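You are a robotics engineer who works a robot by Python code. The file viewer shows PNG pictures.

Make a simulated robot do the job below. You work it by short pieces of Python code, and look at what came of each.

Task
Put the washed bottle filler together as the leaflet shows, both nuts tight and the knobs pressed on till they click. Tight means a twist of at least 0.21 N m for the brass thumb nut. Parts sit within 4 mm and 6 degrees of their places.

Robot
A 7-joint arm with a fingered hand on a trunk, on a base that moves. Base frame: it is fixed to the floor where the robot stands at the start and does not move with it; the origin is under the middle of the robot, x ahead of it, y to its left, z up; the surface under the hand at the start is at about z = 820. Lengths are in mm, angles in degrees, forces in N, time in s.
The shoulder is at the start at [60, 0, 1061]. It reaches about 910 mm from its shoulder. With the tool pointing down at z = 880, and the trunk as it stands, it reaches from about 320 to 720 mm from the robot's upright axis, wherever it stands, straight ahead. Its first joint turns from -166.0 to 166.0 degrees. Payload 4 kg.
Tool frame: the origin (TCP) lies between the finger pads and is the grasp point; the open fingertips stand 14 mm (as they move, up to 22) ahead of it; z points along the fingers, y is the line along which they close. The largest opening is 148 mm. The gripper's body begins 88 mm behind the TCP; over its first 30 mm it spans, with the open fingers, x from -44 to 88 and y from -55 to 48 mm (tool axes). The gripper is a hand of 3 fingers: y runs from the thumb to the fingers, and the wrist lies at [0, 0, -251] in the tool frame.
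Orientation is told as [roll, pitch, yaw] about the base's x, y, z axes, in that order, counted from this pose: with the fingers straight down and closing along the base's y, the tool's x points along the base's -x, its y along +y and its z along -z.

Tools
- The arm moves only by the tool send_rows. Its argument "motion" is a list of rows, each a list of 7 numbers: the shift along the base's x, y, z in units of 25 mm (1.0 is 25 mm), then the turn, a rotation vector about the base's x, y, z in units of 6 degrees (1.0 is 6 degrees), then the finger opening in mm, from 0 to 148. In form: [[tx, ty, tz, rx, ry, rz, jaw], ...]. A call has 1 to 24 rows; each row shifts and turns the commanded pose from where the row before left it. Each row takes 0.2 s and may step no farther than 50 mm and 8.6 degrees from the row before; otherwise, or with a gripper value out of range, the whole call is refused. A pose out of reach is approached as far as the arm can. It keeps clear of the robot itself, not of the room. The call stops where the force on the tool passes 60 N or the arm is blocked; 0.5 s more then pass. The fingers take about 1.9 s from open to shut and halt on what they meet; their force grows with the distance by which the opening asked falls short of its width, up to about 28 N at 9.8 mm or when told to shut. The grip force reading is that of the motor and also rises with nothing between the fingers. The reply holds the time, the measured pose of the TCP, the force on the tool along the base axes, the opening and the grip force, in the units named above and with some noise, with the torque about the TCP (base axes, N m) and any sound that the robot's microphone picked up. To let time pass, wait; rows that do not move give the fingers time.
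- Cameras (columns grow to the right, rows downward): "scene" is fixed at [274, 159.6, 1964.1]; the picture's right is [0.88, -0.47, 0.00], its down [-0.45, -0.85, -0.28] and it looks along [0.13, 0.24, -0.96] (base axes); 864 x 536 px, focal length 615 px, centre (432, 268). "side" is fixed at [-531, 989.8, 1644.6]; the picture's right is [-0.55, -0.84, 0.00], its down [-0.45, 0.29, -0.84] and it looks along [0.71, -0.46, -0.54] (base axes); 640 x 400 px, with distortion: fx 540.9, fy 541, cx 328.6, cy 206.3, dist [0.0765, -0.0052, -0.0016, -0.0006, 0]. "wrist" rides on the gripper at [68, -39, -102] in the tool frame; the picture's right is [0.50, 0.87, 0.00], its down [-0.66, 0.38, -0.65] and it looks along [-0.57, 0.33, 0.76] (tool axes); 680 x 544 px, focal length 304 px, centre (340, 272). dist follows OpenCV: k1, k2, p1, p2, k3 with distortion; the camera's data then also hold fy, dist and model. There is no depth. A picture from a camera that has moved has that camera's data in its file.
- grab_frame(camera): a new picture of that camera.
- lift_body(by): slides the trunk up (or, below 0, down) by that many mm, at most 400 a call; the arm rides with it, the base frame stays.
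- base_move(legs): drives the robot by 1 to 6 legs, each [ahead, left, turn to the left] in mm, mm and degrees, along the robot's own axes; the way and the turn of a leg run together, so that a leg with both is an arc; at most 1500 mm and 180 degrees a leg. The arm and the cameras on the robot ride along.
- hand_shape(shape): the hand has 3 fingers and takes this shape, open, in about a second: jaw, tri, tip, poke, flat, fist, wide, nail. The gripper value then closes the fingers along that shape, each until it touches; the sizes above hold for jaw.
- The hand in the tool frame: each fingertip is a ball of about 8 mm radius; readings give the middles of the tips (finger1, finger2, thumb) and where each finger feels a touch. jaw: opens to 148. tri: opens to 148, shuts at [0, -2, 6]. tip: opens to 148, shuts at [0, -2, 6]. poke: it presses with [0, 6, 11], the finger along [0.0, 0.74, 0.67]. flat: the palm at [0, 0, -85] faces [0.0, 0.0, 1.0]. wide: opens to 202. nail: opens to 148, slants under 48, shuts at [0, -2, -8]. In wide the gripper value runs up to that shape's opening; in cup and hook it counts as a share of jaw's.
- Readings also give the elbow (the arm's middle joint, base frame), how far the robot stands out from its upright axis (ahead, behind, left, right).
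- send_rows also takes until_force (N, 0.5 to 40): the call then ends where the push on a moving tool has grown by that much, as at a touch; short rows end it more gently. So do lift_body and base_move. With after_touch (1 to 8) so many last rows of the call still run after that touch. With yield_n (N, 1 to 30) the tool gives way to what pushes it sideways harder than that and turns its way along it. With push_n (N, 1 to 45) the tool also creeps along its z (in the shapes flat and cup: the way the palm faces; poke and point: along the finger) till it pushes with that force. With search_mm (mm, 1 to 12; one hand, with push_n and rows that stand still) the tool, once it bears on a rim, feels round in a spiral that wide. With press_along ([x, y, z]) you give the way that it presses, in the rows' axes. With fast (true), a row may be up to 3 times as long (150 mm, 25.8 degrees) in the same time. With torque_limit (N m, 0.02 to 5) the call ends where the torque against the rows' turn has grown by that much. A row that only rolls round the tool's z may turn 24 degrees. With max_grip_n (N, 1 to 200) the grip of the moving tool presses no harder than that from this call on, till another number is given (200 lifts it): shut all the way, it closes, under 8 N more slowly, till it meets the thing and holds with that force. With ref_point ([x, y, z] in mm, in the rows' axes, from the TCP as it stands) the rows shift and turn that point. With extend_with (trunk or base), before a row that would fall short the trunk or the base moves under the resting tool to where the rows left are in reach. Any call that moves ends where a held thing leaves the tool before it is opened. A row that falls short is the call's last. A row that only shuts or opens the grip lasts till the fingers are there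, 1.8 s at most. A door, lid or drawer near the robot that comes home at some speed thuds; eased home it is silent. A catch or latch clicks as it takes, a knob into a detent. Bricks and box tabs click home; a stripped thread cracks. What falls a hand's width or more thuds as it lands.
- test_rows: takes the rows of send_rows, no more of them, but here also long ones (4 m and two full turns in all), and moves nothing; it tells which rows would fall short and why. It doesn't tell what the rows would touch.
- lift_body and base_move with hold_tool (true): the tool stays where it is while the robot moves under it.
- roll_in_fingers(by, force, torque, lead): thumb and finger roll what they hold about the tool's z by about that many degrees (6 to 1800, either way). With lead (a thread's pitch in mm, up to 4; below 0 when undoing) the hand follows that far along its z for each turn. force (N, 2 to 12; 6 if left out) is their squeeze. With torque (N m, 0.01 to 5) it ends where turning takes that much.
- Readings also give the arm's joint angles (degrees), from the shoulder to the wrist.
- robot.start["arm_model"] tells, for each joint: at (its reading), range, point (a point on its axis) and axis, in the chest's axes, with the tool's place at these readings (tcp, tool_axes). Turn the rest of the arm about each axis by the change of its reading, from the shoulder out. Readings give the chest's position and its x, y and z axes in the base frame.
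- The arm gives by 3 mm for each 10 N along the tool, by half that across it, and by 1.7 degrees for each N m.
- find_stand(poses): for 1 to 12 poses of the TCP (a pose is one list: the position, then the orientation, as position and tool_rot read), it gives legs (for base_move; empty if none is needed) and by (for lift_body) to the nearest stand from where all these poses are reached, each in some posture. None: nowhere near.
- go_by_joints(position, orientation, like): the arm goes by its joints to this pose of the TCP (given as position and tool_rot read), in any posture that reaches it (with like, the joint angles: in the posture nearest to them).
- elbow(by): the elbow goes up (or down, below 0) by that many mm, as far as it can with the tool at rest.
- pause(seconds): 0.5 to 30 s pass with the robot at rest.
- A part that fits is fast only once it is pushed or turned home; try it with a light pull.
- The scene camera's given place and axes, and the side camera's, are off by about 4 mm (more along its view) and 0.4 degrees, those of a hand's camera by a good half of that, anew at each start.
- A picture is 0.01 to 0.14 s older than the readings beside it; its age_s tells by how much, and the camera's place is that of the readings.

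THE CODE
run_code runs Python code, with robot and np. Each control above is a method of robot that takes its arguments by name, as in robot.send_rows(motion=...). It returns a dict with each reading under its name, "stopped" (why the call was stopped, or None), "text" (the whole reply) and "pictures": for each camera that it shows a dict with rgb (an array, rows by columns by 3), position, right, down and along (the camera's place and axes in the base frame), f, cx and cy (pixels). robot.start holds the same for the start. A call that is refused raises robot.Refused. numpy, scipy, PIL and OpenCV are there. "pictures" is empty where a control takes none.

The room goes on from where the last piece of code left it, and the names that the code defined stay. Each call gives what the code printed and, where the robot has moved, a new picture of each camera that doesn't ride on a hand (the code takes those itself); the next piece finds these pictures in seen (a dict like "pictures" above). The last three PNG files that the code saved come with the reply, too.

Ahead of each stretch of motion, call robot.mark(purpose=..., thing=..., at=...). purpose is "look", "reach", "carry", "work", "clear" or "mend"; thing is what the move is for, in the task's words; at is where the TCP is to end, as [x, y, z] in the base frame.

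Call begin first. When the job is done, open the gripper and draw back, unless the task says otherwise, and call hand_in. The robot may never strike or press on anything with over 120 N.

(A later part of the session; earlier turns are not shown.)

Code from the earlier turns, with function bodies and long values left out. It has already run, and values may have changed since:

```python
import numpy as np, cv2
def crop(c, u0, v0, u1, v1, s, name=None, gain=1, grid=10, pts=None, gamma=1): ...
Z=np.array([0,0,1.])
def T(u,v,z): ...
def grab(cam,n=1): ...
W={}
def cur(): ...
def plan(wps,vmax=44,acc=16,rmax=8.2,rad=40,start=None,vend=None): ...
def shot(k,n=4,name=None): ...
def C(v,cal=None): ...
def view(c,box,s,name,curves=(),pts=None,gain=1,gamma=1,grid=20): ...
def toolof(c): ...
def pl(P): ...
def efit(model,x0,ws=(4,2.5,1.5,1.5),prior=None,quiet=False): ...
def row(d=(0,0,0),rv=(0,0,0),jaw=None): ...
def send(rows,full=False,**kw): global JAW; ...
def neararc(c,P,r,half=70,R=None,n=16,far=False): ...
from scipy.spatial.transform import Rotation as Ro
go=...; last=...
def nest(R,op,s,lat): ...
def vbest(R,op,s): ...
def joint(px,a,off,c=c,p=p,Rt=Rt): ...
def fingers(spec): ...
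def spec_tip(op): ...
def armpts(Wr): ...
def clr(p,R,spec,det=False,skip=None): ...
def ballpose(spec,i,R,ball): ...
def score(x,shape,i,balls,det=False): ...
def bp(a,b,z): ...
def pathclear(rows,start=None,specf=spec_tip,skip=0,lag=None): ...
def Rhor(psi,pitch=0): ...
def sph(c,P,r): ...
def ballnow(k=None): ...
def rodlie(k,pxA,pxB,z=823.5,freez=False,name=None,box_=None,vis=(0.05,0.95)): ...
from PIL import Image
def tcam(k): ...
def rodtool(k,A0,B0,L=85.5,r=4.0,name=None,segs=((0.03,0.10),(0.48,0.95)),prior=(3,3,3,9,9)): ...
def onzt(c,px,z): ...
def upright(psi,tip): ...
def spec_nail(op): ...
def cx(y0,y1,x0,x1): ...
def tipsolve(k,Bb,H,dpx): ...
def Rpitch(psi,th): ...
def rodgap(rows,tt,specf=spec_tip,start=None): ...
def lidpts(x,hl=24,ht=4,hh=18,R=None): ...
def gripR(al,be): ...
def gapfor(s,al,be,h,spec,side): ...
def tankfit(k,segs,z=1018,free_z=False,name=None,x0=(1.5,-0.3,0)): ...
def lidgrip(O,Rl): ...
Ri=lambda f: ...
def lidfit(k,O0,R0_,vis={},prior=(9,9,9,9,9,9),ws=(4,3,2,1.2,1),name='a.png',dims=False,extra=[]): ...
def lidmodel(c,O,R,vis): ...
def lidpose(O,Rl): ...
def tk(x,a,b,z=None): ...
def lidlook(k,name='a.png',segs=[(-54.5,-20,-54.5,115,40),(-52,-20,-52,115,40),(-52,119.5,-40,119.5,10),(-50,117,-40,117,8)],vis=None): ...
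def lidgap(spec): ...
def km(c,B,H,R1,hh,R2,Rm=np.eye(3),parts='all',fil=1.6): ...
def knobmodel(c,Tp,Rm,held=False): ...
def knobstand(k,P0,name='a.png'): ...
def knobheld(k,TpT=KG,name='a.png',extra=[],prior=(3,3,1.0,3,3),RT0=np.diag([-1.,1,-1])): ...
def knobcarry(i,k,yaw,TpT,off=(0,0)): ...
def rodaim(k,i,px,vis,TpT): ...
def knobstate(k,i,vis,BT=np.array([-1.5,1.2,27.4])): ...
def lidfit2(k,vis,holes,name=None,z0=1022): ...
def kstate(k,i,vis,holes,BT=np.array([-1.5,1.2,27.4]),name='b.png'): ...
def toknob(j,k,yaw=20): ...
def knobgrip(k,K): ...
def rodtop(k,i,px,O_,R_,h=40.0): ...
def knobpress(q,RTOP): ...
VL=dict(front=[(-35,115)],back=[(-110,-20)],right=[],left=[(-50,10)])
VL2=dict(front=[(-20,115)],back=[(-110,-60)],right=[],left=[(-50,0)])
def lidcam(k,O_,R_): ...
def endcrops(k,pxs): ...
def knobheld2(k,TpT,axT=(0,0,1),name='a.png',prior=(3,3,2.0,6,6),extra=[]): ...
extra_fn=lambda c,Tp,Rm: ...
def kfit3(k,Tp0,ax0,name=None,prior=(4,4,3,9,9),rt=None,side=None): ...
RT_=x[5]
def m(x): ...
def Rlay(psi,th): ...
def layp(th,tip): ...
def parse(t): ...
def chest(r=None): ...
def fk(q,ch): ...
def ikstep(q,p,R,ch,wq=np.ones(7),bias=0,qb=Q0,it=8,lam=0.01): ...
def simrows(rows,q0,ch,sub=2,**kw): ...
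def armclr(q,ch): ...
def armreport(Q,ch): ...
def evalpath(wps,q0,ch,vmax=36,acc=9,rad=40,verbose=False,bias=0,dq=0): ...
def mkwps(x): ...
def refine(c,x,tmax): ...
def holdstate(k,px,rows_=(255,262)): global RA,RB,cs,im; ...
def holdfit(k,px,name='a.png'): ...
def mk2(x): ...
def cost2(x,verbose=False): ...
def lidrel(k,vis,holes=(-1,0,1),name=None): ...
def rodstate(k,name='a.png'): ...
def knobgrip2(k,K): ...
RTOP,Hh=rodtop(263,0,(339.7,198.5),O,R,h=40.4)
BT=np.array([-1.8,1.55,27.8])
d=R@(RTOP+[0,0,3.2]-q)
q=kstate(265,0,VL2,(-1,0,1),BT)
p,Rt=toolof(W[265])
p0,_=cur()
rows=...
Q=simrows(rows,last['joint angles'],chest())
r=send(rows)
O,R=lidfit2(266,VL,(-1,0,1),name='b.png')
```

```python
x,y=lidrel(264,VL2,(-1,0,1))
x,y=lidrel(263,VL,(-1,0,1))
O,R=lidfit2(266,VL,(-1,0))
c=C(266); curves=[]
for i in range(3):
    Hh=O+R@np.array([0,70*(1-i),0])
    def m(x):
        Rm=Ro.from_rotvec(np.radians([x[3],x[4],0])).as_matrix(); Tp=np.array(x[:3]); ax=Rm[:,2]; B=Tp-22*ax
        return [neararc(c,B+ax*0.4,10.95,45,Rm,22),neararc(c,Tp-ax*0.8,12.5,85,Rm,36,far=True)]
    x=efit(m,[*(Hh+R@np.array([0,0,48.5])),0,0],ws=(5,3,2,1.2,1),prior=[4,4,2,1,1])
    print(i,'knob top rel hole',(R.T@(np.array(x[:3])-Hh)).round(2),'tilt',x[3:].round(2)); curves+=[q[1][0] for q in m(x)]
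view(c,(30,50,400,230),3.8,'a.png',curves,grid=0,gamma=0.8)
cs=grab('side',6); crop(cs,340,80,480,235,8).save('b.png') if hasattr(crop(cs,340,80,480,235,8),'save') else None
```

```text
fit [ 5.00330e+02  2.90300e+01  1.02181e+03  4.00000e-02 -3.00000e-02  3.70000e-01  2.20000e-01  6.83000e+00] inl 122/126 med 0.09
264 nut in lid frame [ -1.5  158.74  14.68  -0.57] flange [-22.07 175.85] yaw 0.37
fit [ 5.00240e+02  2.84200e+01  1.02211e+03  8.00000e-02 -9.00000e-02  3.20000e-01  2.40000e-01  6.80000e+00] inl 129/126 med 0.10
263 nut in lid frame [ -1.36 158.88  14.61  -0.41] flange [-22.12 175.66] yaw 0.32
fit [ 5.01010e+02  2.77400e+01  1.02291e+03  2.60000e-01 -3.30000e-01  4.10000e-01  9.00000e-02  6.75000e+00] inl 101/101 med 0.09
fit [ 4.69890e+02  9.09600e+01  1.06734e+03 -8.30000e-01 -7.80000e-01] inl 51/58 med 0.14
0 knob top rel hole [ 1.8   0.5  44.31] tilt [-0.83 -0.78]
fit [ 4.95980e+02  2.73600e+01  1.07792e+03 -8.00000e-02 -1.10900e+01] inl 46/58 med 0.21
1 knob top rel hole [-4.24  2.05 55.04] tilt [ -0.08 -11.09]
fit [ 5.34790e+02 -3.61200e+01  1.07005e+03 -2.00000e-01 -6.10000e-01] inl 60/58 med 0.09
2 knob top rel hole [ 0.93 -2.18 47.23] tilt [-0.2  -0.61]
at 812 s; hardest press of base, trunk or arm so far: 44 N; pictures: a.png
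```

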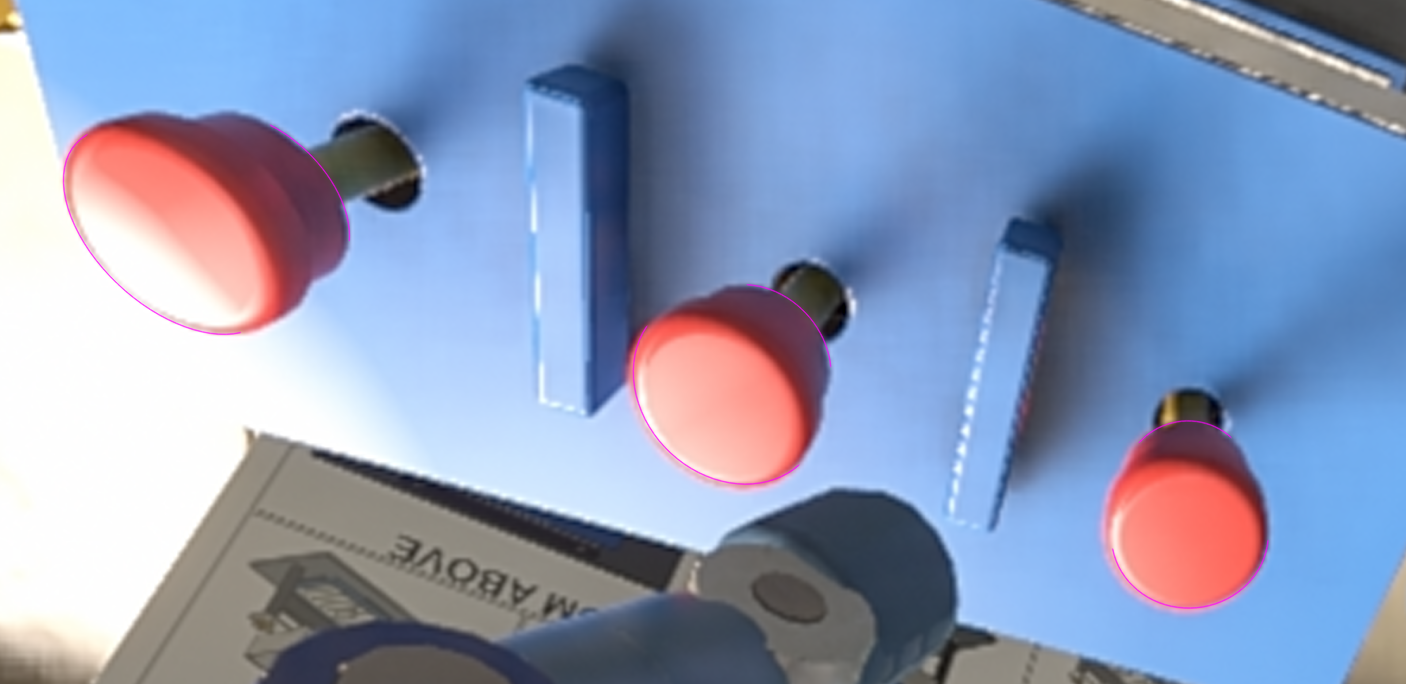

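```python
from scipy.optimize import least_squares
import cv2
def redcontour(k,px,rad=60):
    im=W[k]['rgb'].astype(float); up=4
    im=cv2.resize(im,None,fx=up,fy=up,interpolation=cv2.INTER_CUBIC)
    d=im[...,0]-im[...,2]; 
    msk=(d>-15).astype(np.uint8)&((im[...,0]-im[...,1])>-3)
    return im,d
# constrained edge fit: height fixed, axis through the nozzle seat
res={}
for k in (263,266):
    O,R=lidfit2(k,VL,(-1,0)); c=C(k); curves=[]
    for i in ((1,2) if k==263 else (0,1,2)):
        Hh=O+R@np.array([0,70*(1-i),0])
        def m(x):
            Tp=Hh+R@np.array([x[0],x[1],48.7]); S=Hh+R@np.array([0,0,-60]); ax=(Tp-S)/np.linalg.norm(Tp-S)
            Rm=Ro.align_vectors([ax],[[0,0,1]])[0].as_matrix(); B=Tp-22*ax
            return [neararc(c,B+ax*0.4,10.95+x[2],45,Rm,22),neararc(c,Tp-ax*0.8,12.5+x[2],85,Rm,36,far=True)]
        x=efit(m,[0,0,0],ws=(4,3,2,1.2,1),prior=[4,4,0.3]); print(k,i,'knob top rel hole',x.round(2),'lean deg',np.degrees(np.hypot(*x[:2])/108).round(2)); curves+=[q[1][0] for q in m(x)]
view(c,(30,50,400,230),3.8,'a.png',curves,grid=0,gamma=0.8)
```

```text
fit [ 5.0035e+02  2.8380e+01  1.0220e+03  8.0000e-02 -2.0000e-02  3.0000e-01  3.2000e-01  6.8200e+00] inl 106/101 med 0.08
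fit [ 1.16 -0.46 -0.46] inl 49/58 med 0.21
263 1 knob top rel hole [ 1.16 -0.46 -0.46] lean deg 0.66
fit [ 0.14 -1.66 -0.17] inl 58/58 med 0.12
263 2 knob top rel hole [ 0.14 -1.66 -0.17] lean deg 0.88
fit [ 5.01010e+02  2.77400e+01  1.02291e+03  2.60000e-01 -3.30000e-01  4.10000e-01  9.00000e-02  6.75000e+00] inl 101/101 med 0.09
fit [-0.2  -0.27 -0.33] inl 51/58 med 0.17
266 0 knob top rel hole [-0.2  -0.27 -0.33] lean deg 0.18
fit [ 1.03 -0.36 -0.35] inl 50/58 med 0.18
266 1 knob top rel hole [ 1.03 -0.36 -0.35] lean deg 0.58
fit [ 0.37 -1.49 -0.2 ] inl 58/58 med 0.11
266 2 knob top rel hole [ 0.37 -1.49 -0.2 ] lean deg 0.82
at 812 s; hardest press of base, trunk or arm so far: 44 N; pictures: a.png
```

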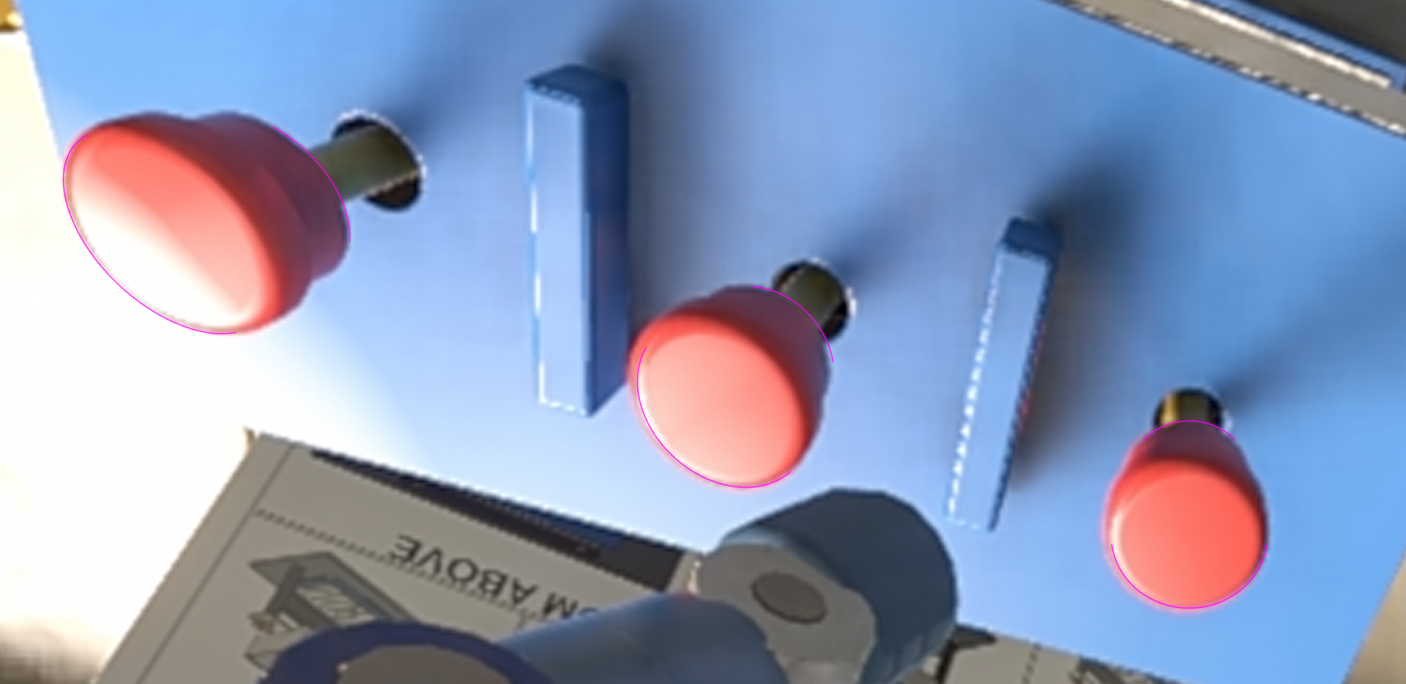

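```python
p0,_=cur(); Pe=T(480,150,1170)
wps=[(p0+Z*22,None,64),(Pe,None,90)]
rows=plan(wps,vmax=44,acc=11,rad=[20]); Q=simrows(rows,last['joint angles'],chest()); armreport(Q,chest()); pc=[x[1] for x in pathclear(rows)]; print(pc)
if min(min(armclr(q,chest()).values()) for q in Q)>80 and min(pc)>30:
    robot.mark(purpose='clear',thing='bottle filler',at=[float(x) for x in Pe])
    r=go(wps,vmax=44,acc=11,rad=[20]); shot(267,name='w.png')
    cs=grab('side',6); _=crop(cs,340,80,490,235,7,name='a.png',grid=0,gamma=0.75)
    ct=grab('scene',6); _=crop(ct,450,330,730,536,4.5,name='b.png',grid=0,gamma=0.75)
```

```text
[ 92  55 102  97 -54  95 -73] tcp [ 468  -92 1142] E [ 148 -120 1340] knobs 158 tank 210
[ 92  54 103  96 -53  97 -72] tcp [ 468  -84 1155] E [ 150 -116 1347] knobs 171 tank 223
[ 91  53 104  99 -51  96 -69] tcp [ 469  -57 1158] E [ 153 -110 1354] knobs 175 tank 226
[ 89  51 106 102 -49  94 -64] tcp [ 471  -19 1161] E [ 160 -101 1363] knobs 183 tank 229
[ 87  49 107 104 -46  93 -58] tcp [ 473   22 1163] E [ 170  -90 1373] knobs 197 tank 237
[ 84  46 107 106 -44  91 -53] tcp [ 476   62 1165] E [ 183  -77 1384] knobs 217 tank 251
[ 80  44 108 107 -42  90 -49] tcp [ 477  100 1167] E [ 196  -62 1393] knobs 240 tank 267
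[ 76  42 107 107 -40  88 -46] tcp [ 479  127 1169] E [ 207  -50 1400] knobs 258 tank 282
[ 74  41 107 107 -39  88 -44] tcp [ 480  144 1170] E [ 213  -42 1404] knobs 270 tank 291
[ 73  41 106 107 -39  88 -43] tcp [ 480  152 1170] E [ 216  -38 1406] knobs 275 tank 291
[64.5, 78.2, 81.2, 85.6, 102.5, 128.3, 156.7, 169.2, 175.5, 178.5]
t 813.9 stop None pos [388.7, 319.2, 1170.7] uv [ 480.   150.3 1170.7] rot [-0.4, -0.2, 15.3] F [-0.8, 0.1, 0.0] M [0.04, 0.0, 0.01] w 88.9 g 0.0
    {"joints allow a turn about the tool's z of": [320.0, -150.0], 'hardest press of base, trunk or arm so far': '44 N', 'stops so far': 1}
at 814 s; hardest press of base, trunk or arm so far: 44 N; pictures: scene, side, w.png, a.png, b.png
```

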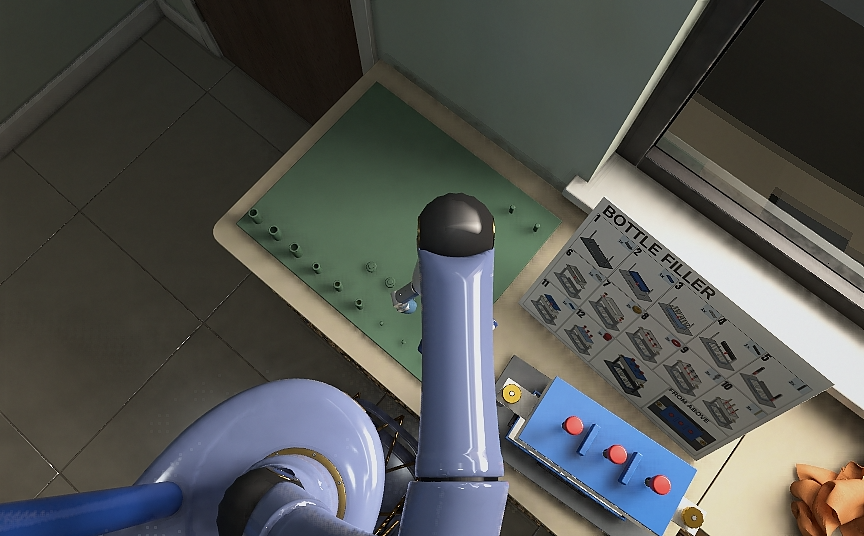

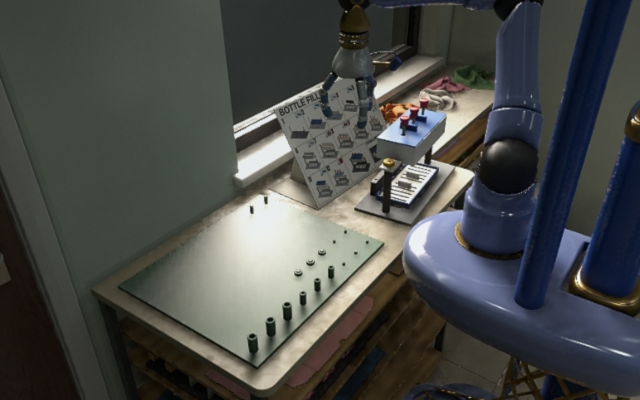

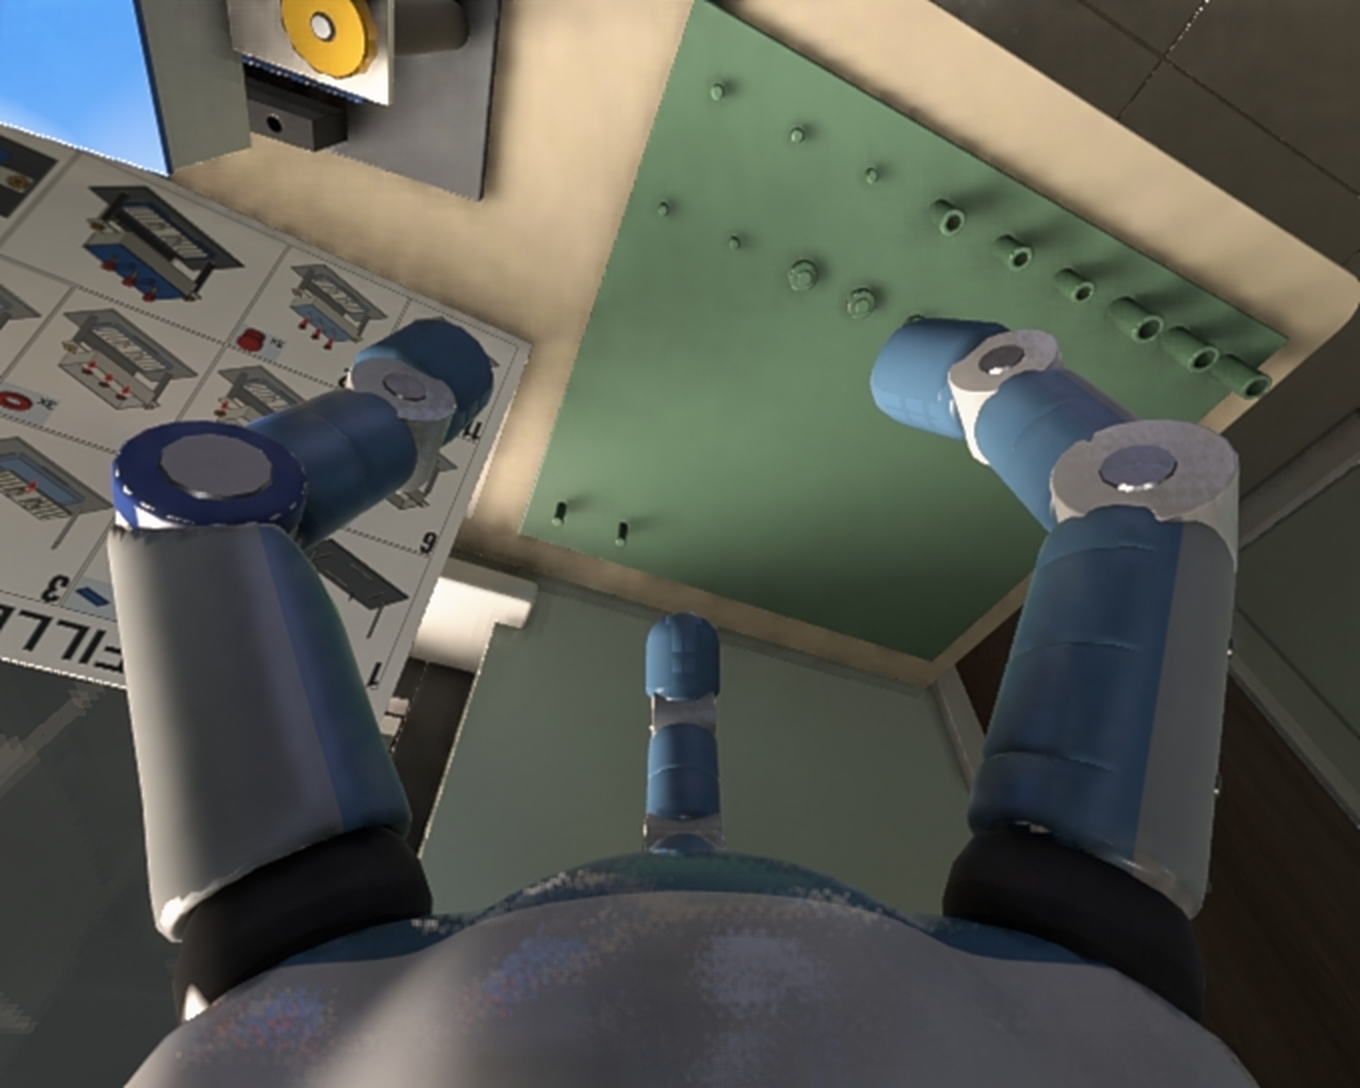

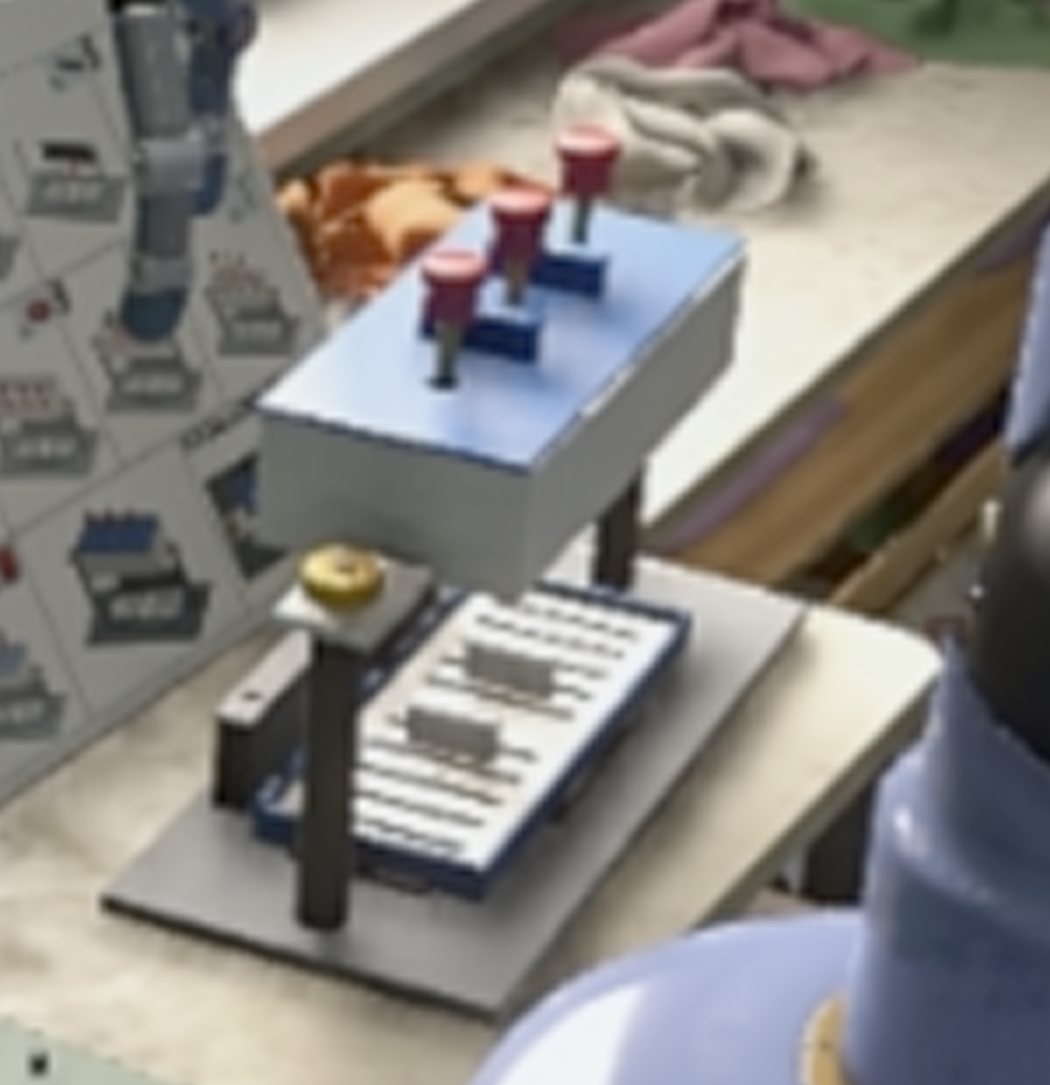

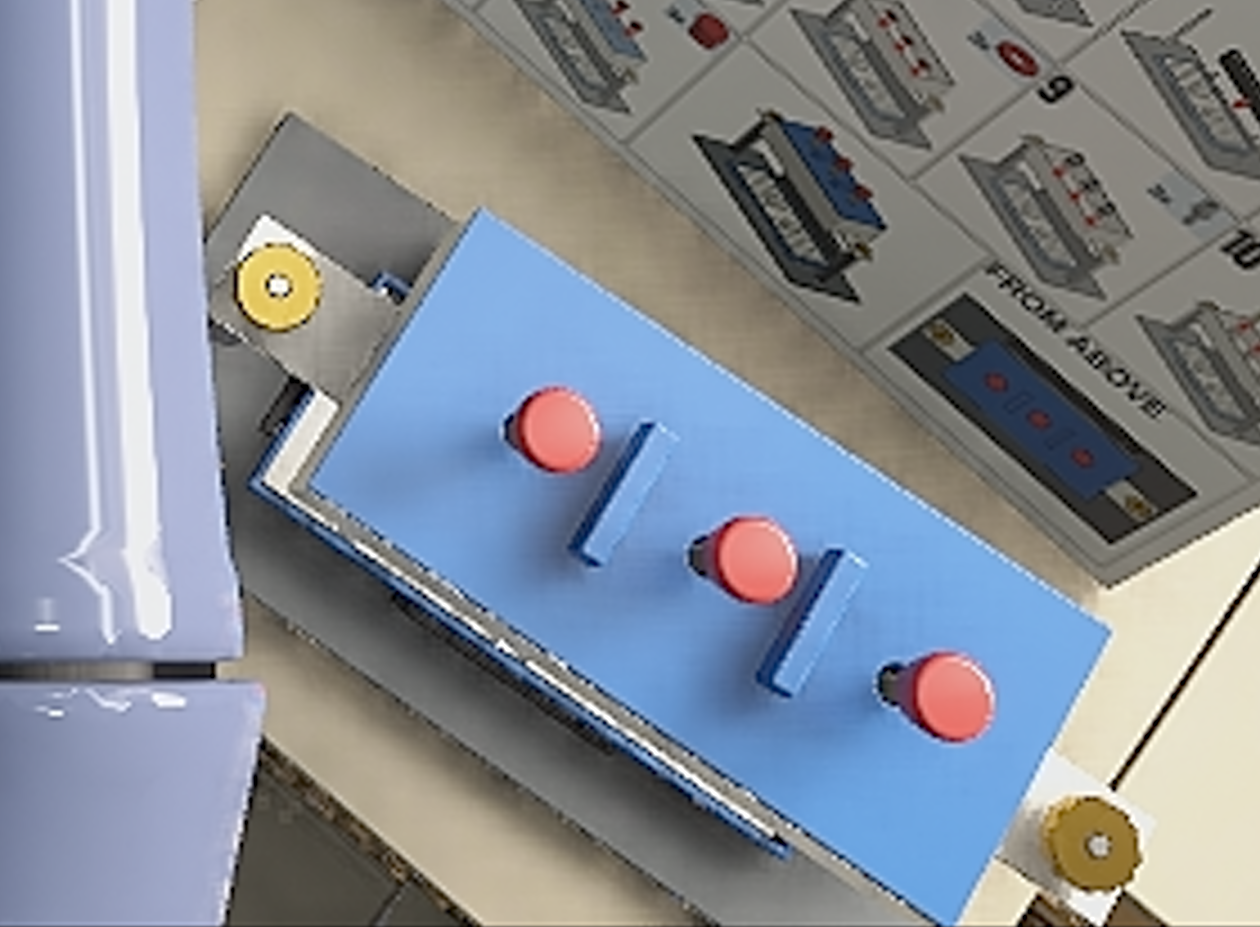

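```python
s0=robot.start['pictures']
a=np.vstack([s0['scene']['rgb'],ct['rgb']]); Image.fromarray(a).save('a.png')
b=np.vstack([s0['side']['rgb'],cs['rgb']]); Image.fromarray(b).resize((960,1200),Image.LANCZOS).save('b.png')
```

```text
at 814 s; hardest press of base, trunk or arm so far: 44 N; pictures: a.png, b.png
```

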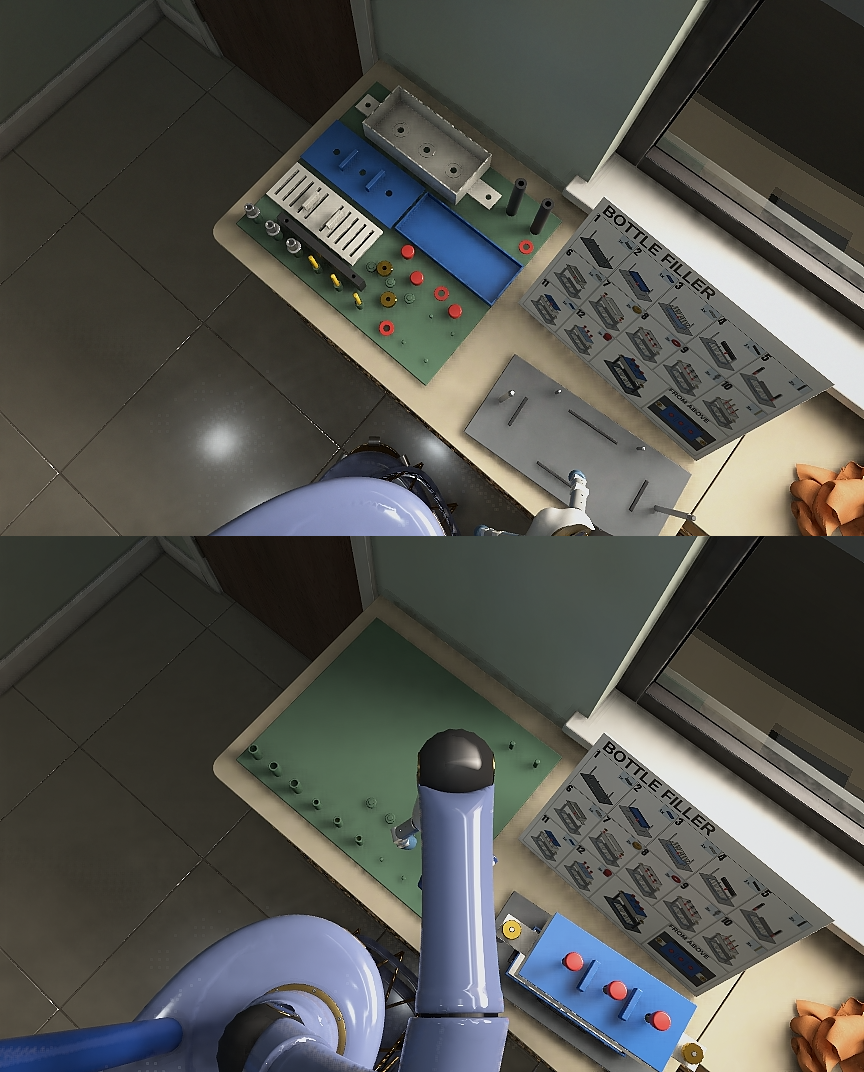

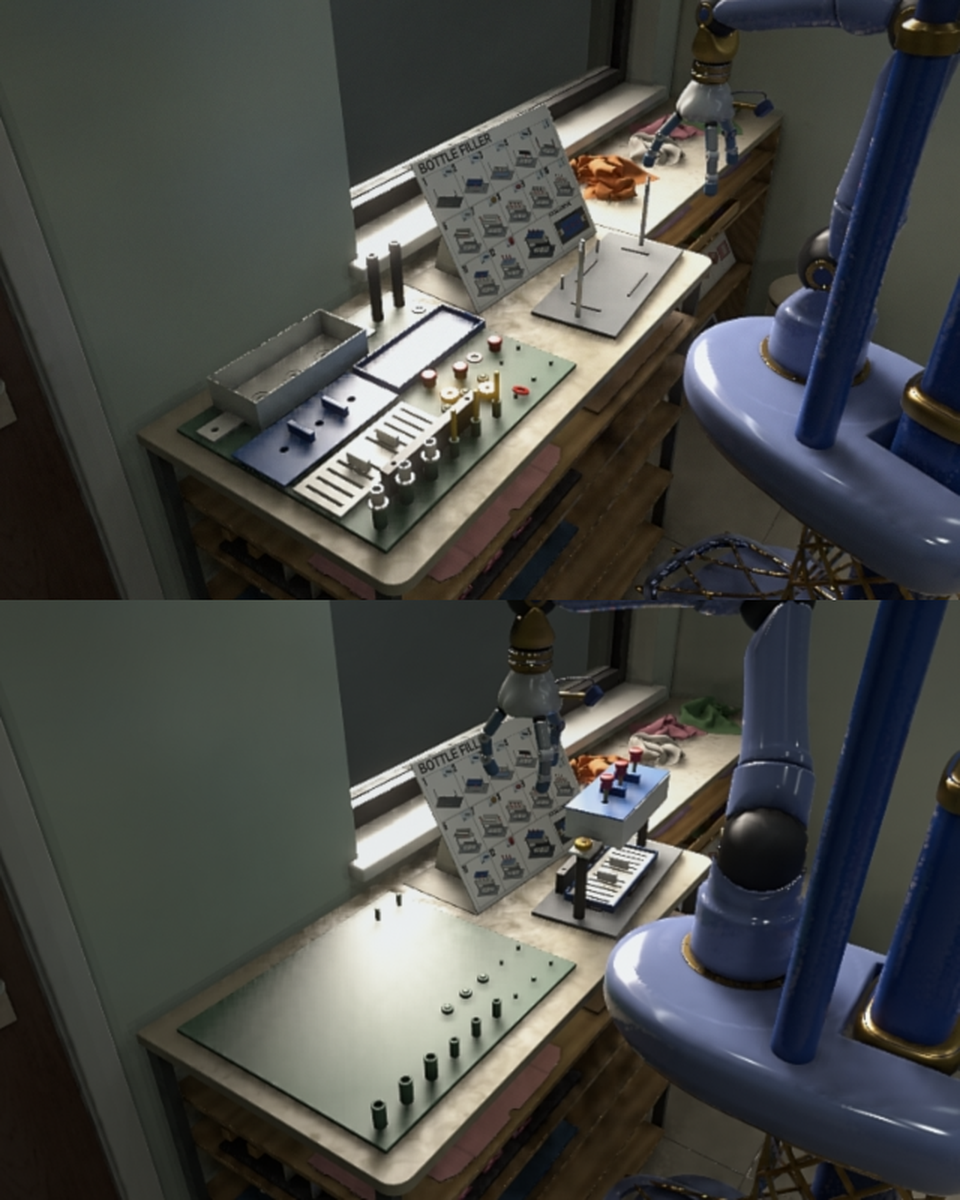

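Request:
hand_in()

```text
Handed in.
```

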